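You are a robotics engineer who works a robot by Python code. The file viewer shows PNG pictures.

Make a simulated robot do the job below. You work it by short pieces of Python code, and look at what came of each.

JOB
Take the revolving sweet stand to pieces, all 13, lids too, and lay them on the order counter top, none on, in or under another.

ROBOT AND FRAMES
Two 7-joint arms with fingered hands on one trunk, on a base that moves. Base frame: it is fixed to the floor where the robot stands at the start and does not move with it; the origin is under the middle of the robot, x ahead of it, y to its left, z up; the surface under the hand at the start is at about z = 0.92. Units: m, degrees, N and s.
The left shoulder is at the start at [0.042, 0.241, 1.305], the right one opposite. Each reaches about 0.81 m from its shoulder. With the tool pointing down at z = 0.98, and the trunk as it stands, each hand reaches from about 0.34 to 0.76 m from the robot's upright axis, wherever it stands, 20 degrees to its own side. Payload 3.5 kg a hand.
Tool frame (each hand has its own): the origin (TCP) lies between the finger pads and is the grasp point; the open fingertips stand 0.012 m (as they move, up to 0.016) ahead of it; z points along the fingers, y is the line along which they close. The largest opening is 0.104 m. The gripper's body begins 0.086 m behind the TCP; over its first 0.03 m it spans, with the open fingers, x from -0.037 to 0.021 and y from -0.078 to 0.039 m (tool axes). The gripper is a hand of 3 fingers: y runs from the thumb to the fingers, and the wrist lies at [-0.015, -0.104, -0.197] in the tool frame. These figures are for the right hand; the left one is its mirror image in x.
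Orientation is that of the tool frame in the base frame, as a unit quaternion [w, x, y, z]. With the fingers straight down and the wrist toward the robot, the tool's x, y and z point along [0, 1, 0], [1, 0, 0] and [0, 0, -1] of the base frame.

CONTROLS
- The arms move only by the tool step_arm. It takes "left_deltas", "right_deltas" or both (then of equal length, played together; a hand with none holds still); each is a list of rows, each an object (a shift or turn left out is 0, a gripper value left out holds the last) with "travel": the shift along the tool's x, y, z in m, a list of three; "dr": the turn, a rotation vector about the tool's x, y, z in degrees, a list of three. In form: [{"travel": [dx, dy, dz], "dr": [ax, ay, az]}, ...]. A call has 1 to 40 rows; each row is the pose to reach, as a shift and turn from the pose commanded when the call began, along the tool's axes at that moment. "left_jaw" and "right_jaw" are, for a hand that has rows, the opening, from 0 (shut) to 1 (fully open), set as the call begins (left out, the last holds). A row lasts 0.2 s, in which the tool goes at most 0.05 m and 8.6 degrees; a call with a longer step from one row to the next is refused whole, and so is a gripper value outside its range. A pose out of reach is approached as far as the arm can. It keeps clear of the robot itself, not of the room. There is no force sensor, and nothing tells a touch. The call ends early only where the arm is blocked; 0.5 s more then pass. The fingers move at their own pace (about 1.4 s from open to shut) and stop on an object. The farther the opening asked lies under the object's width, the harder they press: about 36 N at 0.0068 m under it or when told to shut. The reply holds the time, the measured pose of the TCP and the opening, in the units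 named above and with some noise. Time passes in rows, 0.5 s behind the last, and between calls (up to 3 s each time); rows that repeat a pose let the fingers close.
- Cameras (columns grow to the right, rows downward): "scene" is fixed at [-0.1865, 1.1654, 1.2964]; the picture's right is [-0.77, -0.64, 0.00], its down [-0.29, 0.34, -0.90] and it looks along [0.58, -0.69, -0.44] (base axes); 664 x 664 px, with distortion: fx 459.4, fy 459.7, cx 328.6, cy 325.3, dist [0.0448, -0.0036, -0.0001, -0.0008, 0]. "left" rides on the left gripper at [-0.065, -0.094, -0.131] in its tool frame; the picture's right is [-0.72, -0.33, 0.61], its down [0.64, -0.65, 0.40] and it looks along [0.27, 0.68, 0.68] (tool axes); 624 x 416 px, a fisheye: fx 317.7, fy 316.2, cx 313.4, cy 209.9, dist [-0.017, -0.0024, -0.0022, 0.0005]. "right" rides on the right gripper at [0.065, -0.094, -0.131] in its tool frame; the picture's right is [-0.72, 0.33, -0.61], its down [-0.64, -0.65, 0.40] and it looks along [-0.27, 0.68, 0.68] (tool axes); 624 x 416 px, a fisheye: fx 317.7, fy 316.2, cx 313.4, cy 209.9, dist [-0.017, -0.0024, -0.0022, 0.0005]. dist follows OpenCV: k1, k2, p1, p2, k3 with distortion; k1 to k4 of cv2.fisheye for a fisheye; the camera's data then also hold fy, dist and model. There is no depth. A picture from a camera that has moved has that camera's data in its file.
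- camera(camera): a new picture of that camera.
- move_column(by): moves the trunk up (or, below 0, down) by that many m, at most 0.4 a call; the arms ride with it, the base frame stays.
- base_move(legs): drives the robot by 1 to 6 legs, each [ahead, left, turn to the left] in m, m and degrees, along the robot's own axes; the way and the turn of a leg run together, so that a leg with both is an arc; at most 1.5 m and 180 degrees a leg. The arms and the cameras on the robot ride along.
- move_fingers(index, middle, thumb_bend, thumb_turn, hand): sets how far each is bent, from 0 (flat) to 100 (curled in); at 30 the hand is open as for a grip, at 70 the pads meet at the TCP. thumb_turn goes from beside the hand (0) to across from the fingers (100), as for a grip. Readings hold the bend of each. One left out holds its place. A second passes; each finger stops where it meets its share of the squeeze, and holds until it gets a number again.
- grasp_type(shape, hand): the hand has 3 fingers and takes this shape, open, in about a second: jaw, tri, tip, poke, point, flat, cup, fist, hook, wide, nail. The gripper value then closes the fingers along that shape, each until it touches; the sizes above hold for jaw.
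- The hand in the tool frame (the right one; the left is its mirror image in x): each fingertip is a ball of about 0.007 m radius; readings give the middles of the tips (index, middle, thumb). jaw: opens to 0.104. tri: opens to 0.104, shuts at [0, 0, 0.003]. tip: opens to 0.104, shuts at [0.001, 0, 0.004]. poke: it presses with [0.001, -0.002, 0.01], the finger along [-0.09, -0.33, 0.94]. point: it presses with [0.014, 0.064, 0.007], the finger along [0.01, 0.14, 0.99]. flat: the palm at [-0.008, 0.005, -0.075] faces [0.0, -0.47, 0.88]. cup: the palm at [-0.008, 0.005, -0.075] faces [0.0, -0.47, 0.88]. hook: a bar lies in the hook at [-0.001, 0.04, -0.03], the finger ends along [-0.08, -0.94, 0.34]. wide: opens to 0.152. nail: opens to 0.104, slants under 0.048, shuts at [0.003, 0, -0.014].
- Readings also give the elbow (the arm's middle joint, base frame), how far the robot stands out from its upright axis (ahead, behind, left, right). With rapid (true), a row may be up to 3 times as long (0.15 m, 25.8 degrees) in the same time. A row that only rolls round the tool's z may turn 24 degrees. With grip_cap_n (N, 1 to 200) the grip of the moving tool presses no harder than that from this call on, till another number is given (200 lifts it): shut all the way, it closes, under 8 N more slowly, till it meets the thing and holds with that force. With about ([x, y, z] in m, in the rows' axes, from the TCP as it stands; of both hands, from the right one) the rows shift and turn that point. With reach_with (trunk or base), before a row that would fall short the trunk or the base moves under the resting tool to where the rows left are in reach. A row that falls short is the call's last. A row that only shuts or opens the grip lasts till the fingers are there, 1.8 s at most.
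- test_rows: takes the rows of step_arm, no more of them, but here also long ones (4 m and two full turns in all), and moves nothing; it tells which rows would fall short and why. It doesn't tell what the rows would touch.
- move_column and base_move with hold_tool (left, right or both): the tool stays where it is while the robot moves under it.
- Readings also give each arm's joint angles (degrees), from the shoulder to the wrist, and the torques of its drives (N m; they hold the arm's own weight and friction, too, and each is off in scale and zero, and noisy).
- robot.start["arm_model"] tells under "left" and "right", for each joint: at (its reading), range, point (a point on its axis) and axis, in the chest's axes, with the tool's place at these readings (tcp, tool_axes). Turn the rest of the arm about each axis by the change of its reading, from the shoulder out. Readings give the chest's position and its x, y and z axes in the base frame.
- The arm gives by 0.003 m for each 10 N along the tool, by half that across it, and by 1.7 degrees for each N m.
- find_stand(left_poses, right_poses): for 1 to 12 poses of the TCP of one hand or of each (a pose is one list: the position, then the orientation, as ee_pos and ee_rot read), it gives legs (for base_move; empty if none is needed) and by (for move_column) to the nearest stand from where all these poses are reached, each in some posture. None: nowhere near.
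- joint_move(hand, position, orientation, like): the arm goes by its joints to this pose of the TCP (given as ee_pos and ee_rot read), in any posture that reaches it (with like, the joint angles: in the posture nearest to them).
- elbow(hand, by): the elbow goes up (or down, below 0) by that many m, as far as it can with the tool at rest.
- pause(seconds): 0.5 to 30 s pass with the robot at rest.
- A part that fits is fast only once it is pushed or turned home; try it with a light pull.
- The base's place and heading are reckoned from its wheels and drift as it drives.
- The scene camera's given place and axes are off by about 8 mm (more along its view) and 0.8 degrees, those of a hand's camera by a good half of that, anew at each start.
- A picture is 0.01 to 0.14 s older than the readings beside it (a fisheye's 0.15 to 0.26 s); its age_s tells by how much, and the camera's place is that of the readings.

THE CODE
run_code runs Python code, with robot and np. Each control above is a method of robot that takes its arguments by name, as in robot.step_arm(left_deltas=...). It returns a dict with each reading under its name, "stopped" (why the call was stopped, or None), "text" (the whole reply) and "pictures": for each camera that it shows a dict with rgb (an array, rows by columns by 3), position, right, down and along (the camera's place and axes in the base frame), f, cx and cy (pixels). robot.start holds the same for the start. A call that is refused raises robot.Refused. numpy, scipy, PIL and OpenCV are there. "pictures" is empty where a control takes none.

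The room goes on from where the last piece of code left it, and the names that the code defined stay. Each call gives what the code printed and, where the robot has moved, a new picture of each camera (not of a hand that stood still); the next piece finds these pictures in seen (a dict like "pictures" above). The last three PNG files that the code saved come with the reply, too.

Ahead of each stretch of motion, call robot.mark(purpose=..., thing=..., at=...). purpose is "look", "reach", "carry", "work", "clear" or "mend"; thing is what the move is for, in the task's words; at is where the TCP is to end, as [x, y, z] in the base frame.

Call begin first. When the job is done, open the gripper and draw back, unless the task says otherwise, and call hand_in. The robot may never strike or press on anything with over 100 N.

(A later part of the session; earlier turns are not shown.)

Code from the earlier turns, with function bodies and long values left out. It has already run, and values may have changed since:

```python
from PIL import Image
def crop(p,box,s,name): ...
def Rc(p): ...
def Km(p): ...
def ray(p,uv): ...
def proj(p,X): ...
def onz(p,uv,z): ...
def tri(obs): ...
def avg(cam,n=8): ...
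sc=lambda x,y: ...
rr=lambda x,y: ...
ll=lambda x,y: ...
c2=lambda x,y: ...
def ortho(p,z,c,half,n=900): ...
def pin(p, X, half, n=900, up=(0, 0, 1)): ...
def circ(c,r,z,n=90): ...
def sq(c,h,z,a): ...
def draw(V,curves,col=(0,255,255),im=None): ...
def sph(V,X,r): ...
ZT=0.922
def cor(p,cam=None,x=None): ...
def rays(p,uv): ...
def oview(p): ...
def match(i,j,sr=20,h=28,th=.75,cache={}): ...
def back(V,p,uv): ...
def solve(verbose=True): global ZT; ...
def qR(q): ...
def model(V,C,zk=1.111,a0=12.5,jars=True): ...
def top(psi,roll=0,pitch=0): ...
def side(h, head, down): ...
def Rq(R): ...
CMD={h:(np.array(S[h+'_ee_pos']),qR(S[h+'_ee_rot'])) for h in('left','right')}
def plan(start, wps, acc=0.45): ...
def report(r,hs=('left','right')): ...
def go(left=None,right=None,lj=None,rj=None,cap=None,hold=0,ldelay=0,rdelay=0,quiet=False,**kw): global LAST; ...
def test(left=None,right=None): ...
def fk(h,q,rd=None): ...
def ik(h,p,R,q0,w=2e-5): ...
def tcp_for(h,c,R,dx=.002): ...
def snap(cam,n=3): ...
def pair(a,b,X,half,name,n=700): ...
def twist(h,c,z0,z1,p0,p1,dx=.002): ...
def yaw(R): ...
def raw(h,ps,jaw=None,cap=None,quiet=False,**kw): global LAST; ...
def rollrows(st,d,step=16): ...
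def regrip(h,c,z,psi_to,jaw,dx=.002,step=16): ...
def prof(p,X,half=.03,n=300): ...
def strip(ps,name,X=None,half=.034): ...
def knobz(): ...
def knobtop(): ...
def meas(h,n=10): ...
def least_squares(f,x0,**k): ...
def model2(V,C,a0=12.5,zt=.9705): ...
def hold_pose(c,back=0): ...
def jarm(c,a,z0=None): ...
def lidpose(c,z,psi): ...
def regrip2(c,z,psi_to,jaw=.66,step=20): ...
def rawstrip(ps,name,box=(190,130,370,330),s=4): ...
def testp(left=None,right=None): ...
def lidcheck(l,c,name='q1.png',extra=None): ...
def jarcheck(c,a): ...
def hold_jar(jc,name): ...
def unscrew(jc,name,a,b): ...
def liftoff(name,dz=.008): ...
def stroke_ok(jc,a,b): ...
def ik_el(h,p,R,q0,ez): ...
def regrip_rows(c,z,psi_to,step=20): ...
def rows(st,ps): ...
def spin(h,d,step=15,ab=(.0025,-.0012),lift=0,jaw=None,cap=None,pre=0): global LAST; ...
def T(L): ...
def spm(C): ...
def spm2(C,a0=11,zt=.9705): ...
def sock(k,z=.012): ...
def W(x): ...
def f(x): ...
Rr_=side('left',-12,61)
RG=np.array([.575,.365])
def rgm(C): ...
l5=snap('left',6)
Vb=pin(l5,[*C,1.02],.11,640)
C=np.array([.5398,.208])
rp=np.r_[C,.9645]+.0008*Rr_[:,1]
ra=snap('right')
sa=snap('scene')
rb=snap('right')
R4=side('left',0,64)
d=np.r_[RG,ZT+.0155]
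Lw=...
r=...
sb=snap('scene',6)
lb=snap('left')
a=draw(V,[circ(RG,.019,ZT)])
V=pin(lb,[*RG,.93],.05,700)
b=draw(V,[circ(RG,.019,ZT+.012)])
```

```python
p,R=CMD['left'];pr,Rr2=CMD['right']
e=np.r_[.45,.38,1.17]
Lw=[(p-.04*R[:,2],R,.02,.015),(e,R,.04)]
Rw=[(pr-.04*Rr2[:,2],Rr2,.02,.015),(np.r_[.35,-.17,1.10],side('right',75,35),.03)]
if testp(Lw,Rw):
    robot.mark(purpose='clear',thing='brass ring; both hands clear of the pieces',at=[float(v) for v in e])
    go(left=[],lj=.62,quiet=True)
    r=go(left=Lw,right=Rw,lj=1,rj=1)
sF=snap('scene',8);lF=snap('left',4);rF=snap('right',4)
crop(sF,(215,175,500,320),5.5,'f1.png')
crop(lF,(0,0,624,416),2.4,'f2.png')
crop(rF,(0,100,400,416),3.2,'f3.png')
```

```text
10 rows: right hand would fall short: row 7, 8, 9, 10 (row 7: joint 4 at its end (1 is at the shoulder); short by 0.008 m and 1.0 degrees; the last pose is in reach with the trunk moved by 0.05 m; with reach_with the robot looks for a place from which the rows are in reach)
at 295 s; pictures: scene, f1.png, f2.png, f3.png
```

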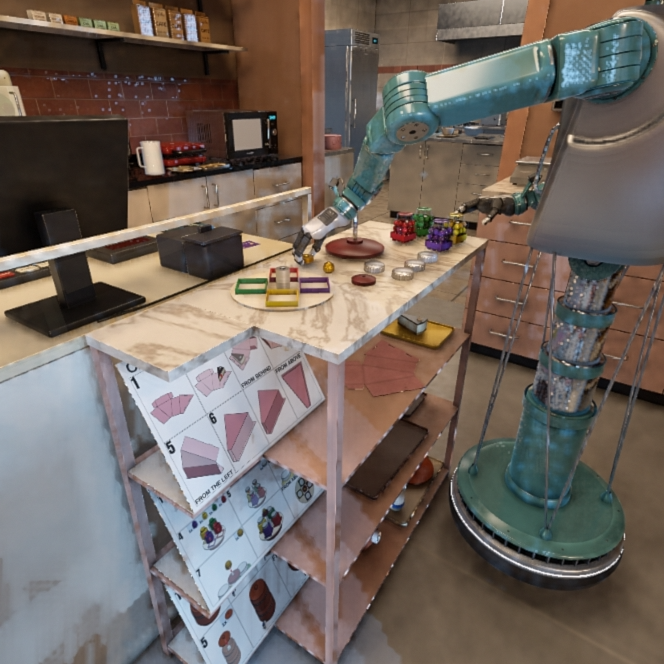

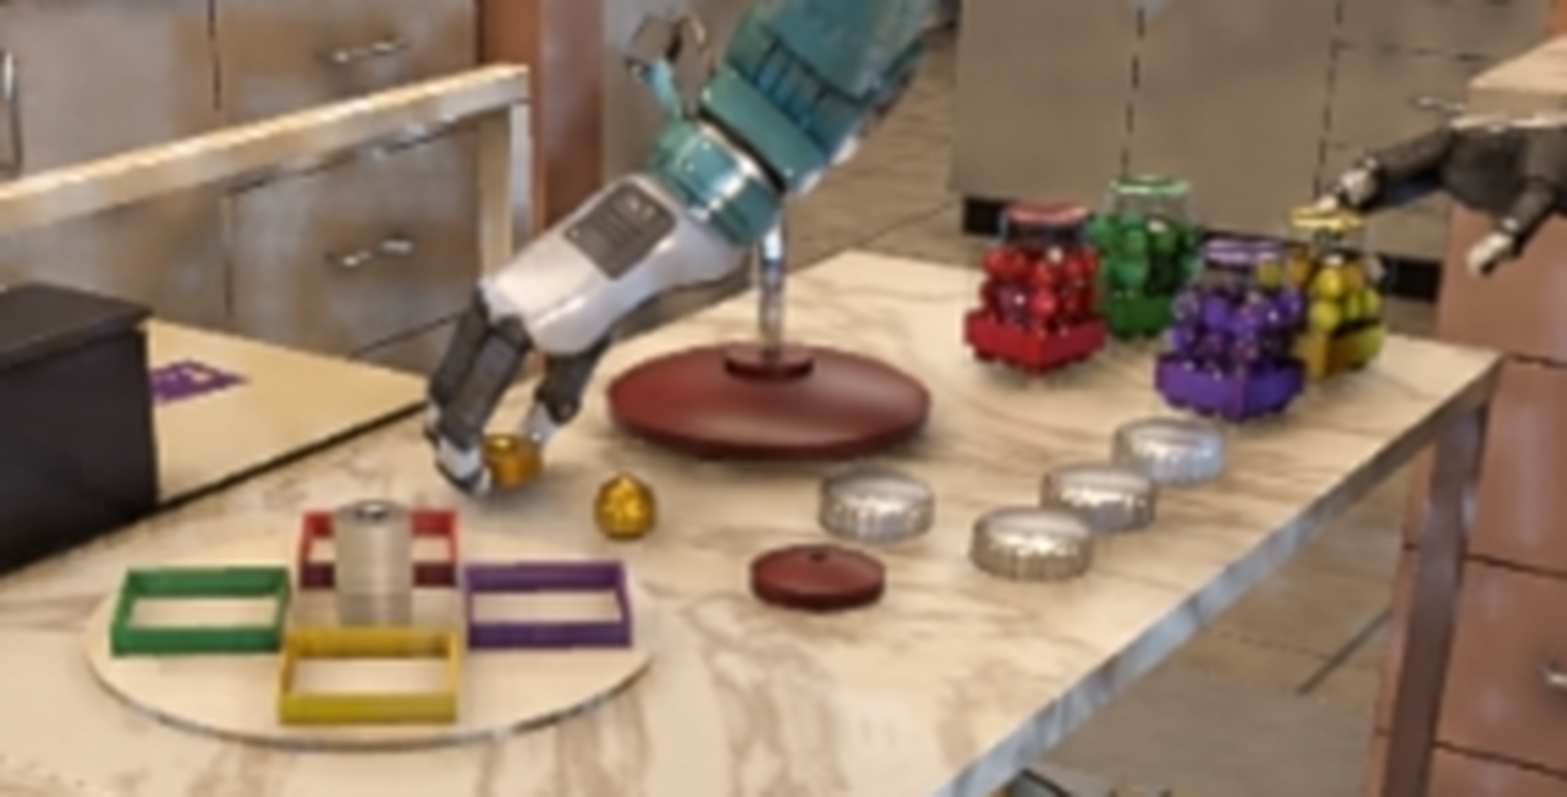

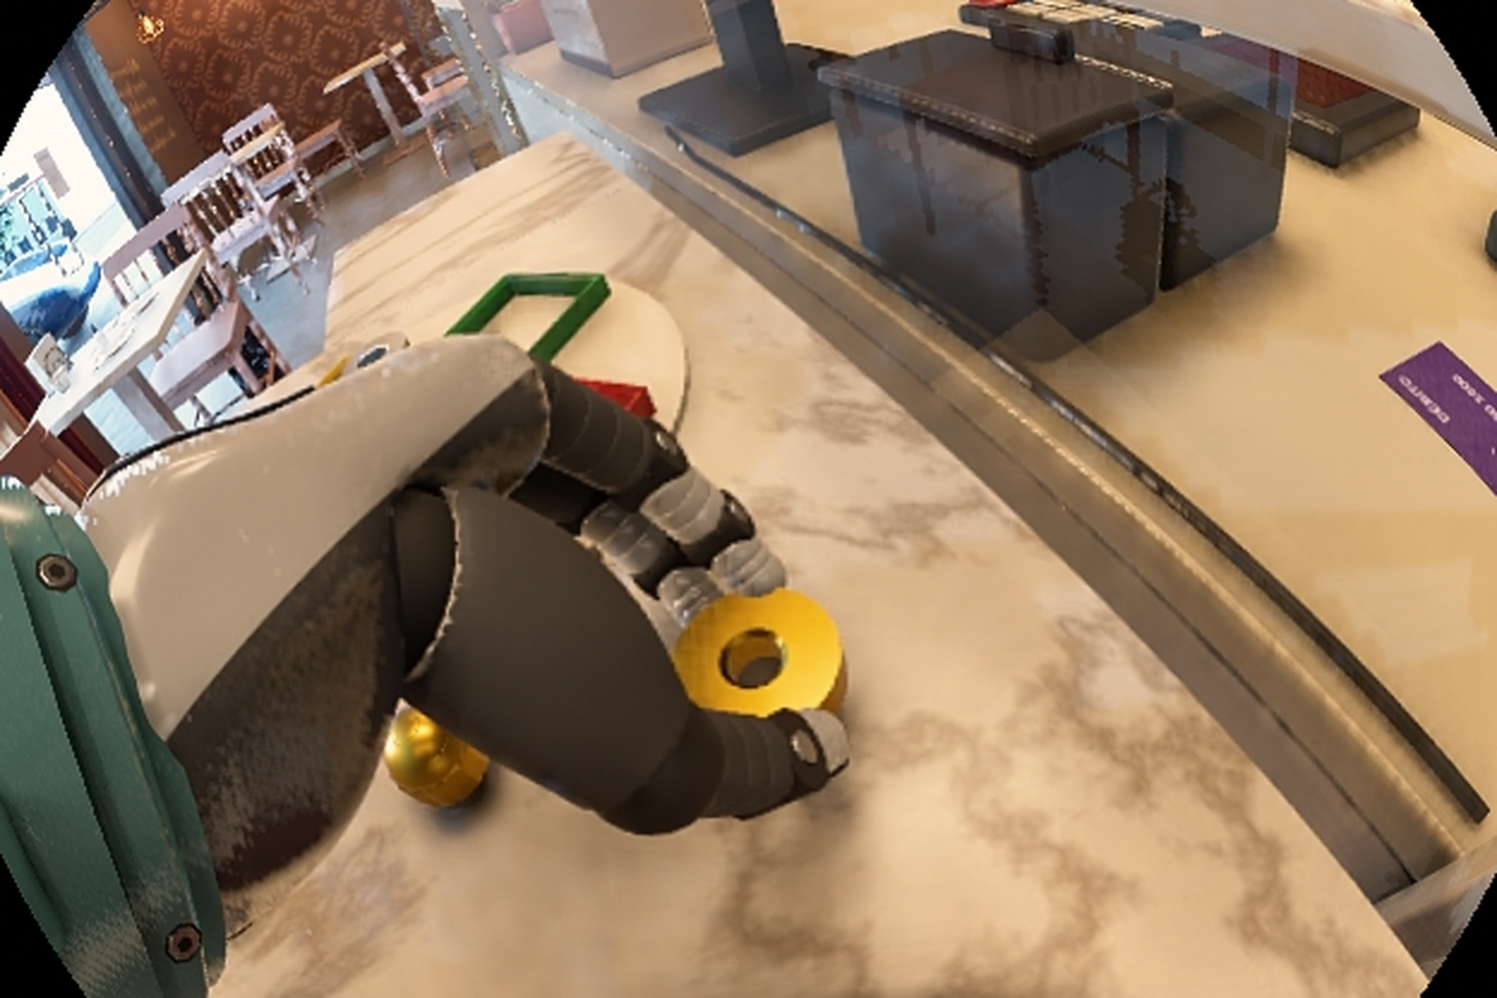

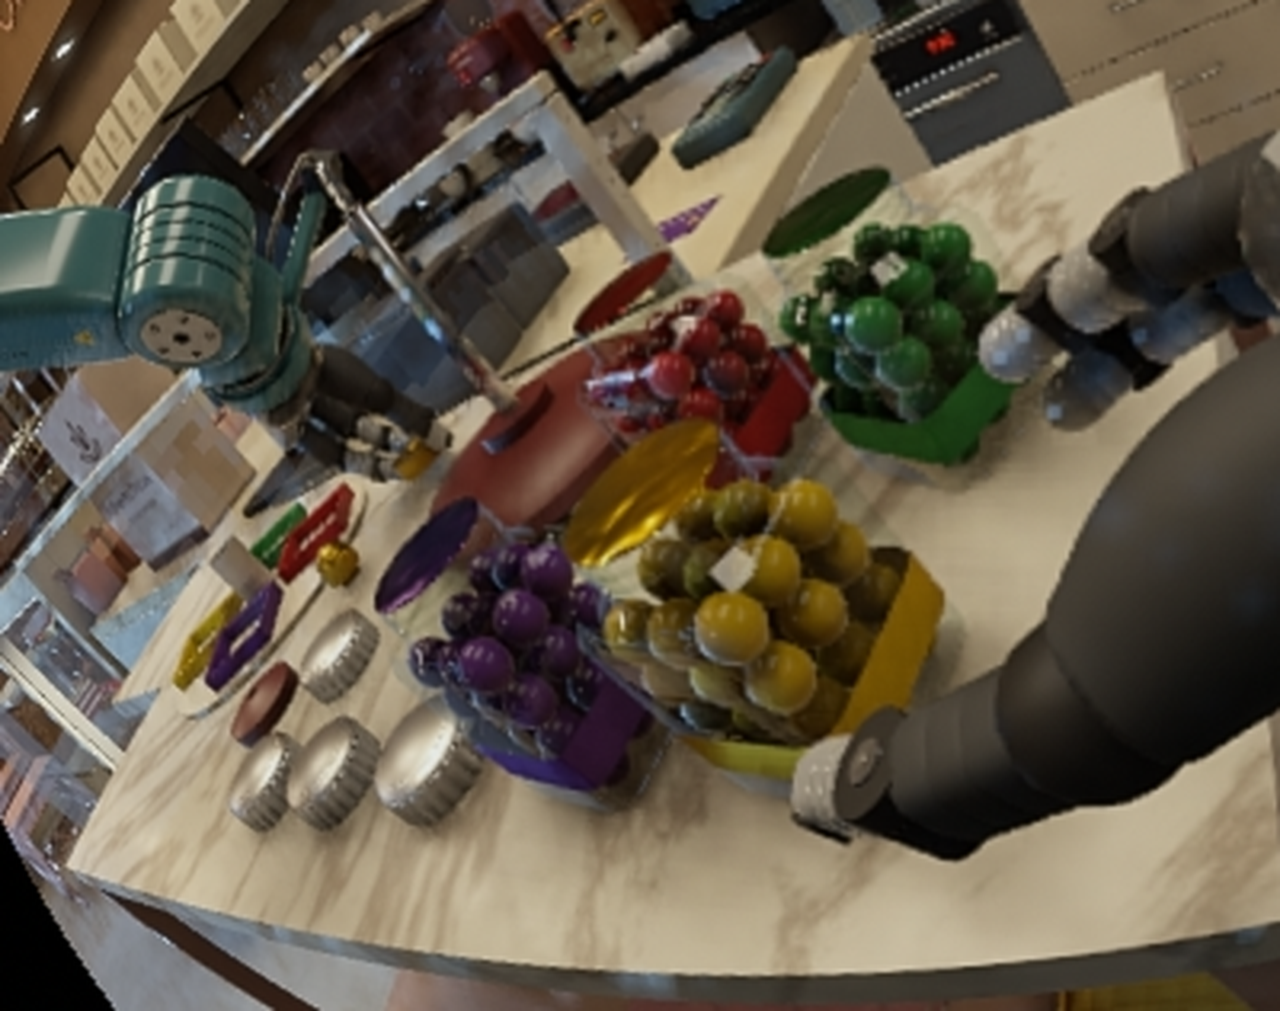

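```python
Rw=[(pr-.04*Rr2[:,2],Rr2,.02,.015),(np.r_[.39,-.20,1.06],Rr2,.03)]
if testp(Lw,Rw):
    robot.mark(purpose='clear',thing='brass ring; both hands clear of the pieces',at=[float(v) for v in e])
    go(left=[],lj=.62,quiet=True)
    r=go(left=Lw,right=Rw,lj=1,rj=1)
sF=snap('scene',8);lF=snap('left',4);rF=snap('right',4)
crop(sF,(215,165,500,320),5.5,'f1.png')
Image.fromarray(np.hstack([ortho(p_,ZT+.01,(.47,.28),.42,800) for p_ in (lF,rF)])).save('f2.png')
```

```text
10 rows: every row is in reach
rows 10 t 299.3
left [0.4497 0.378  1.1707] err mm [-0.3 -2.   0.7] deg [ 0.1  0.1 -0.1] w 0.0985 q [112.4, 63.7, -112.7, 125.9, -124.1, 103.4, -22.7] tq [10.68, -2.74, 4.84, -1.25, -0.48, 0.4, 0.04]
right [ 0.3899 -0.2009  1.0598] err mm [-0.1 -0.9 -0.2] deg [0.  0.1 0.2] w 0.1009 q [0.3, 73.4, -36.9, 120.2, -112.7, -6.6, -115.7] tq [3.18, 8.27, 6.05, 2.61, -0.19, -0.81, -0.14]
at 299 s; pictures: scene, right, left, f1.png, f2.png
```

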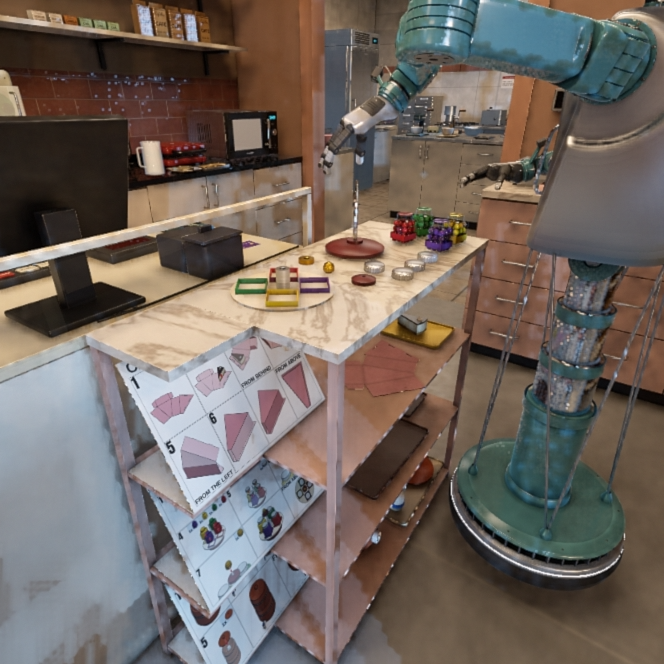

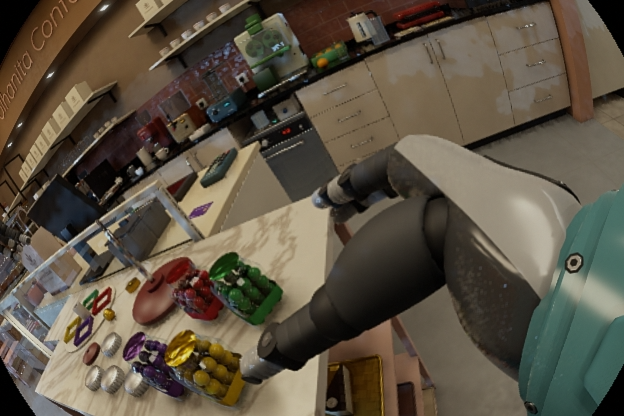

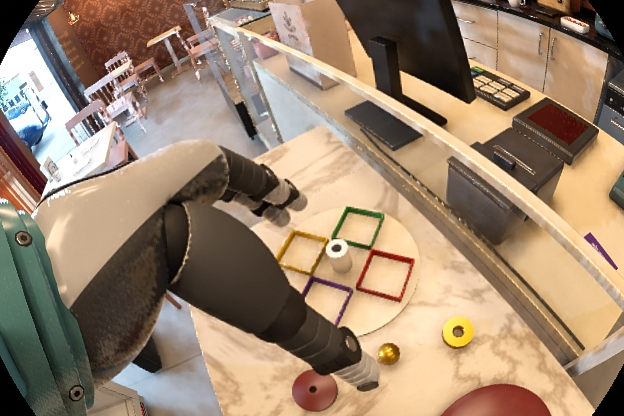

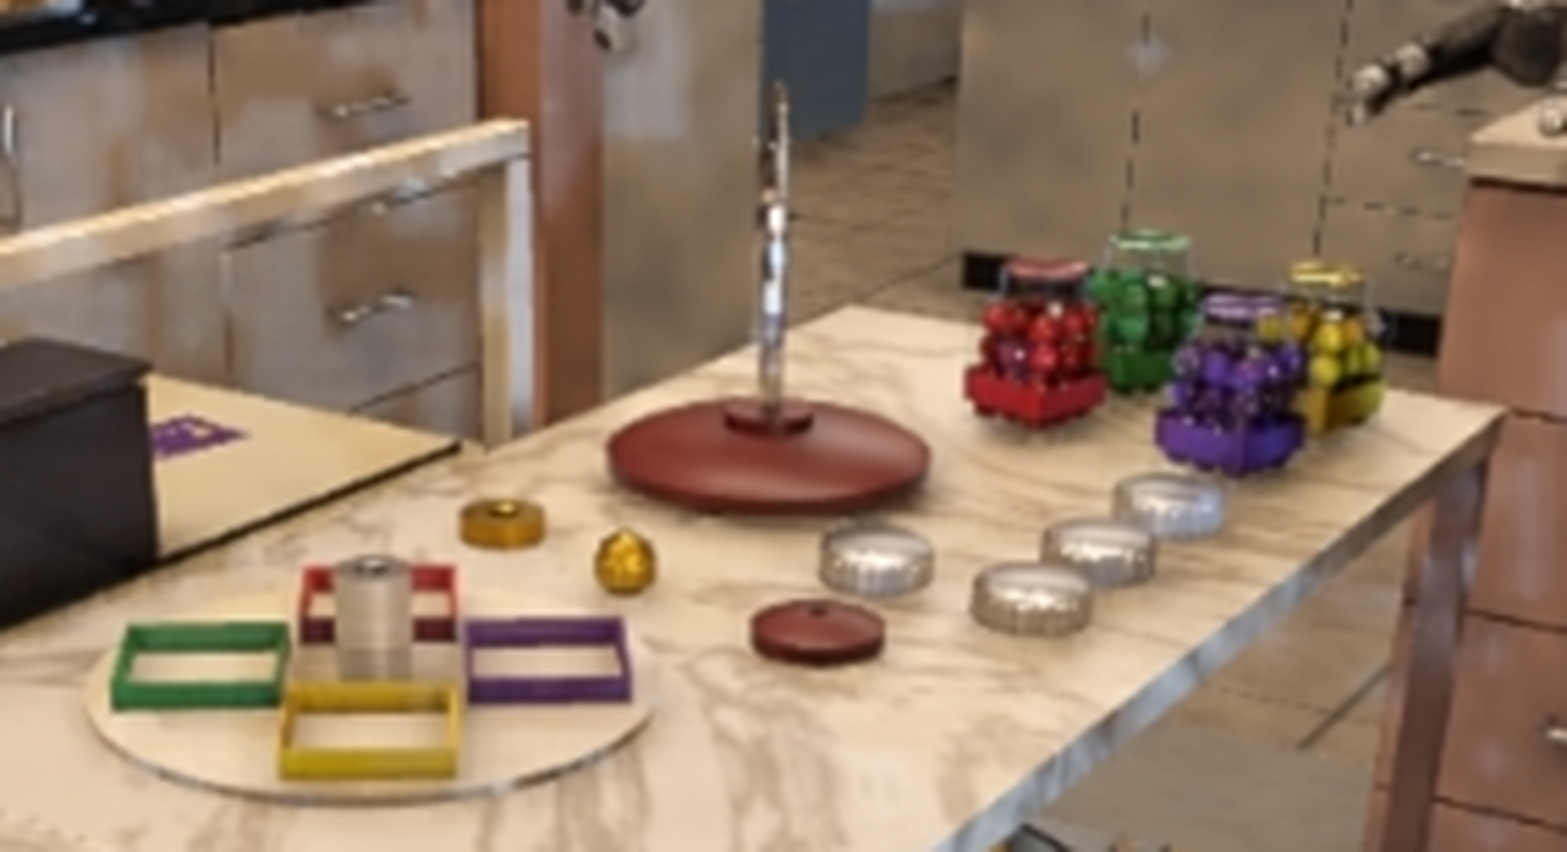

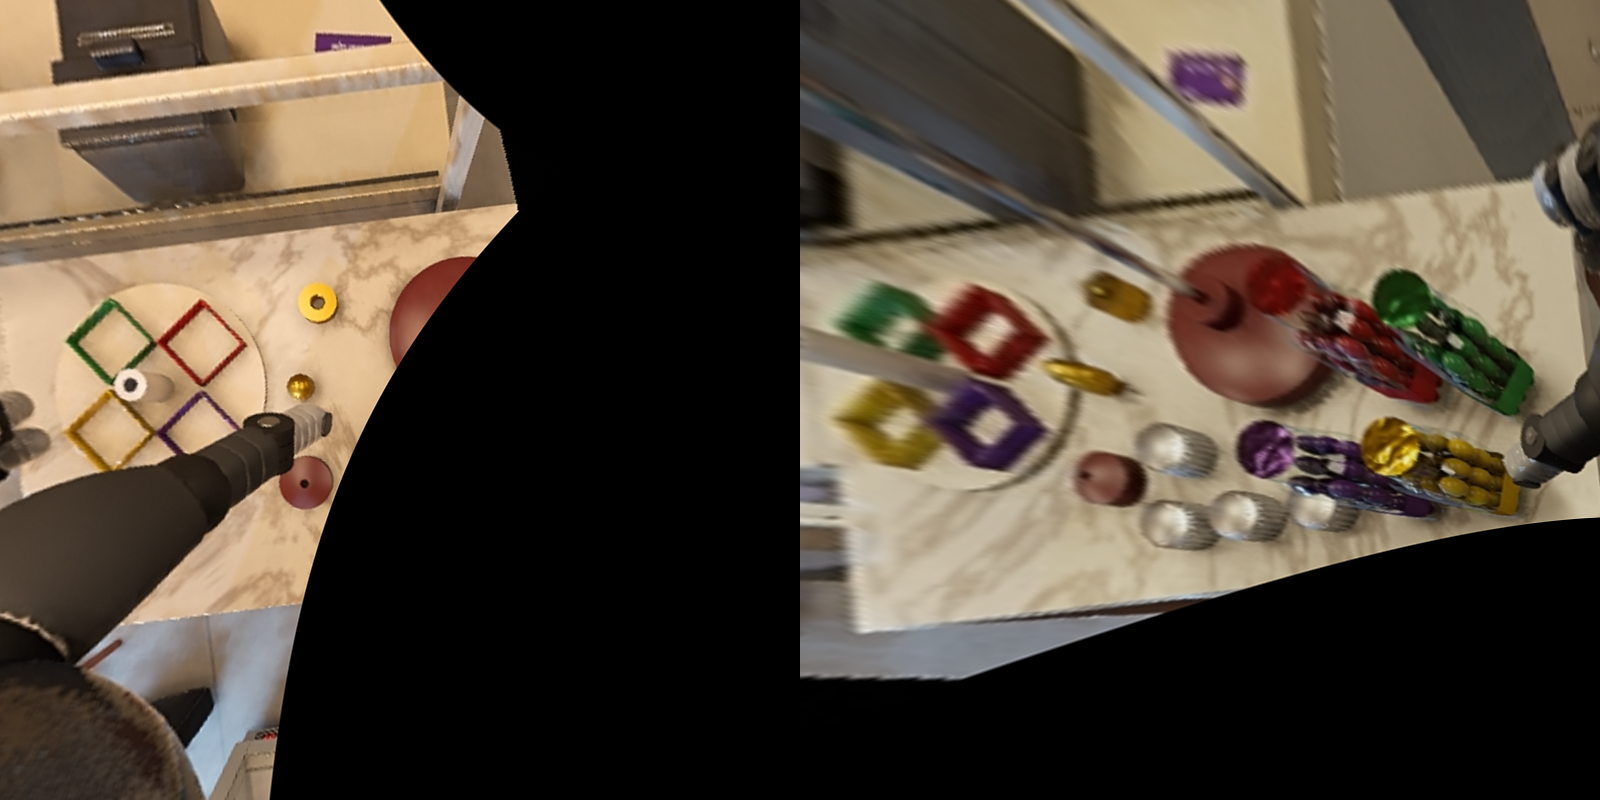

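Request:
hand_in()

```text
Handed in.
```

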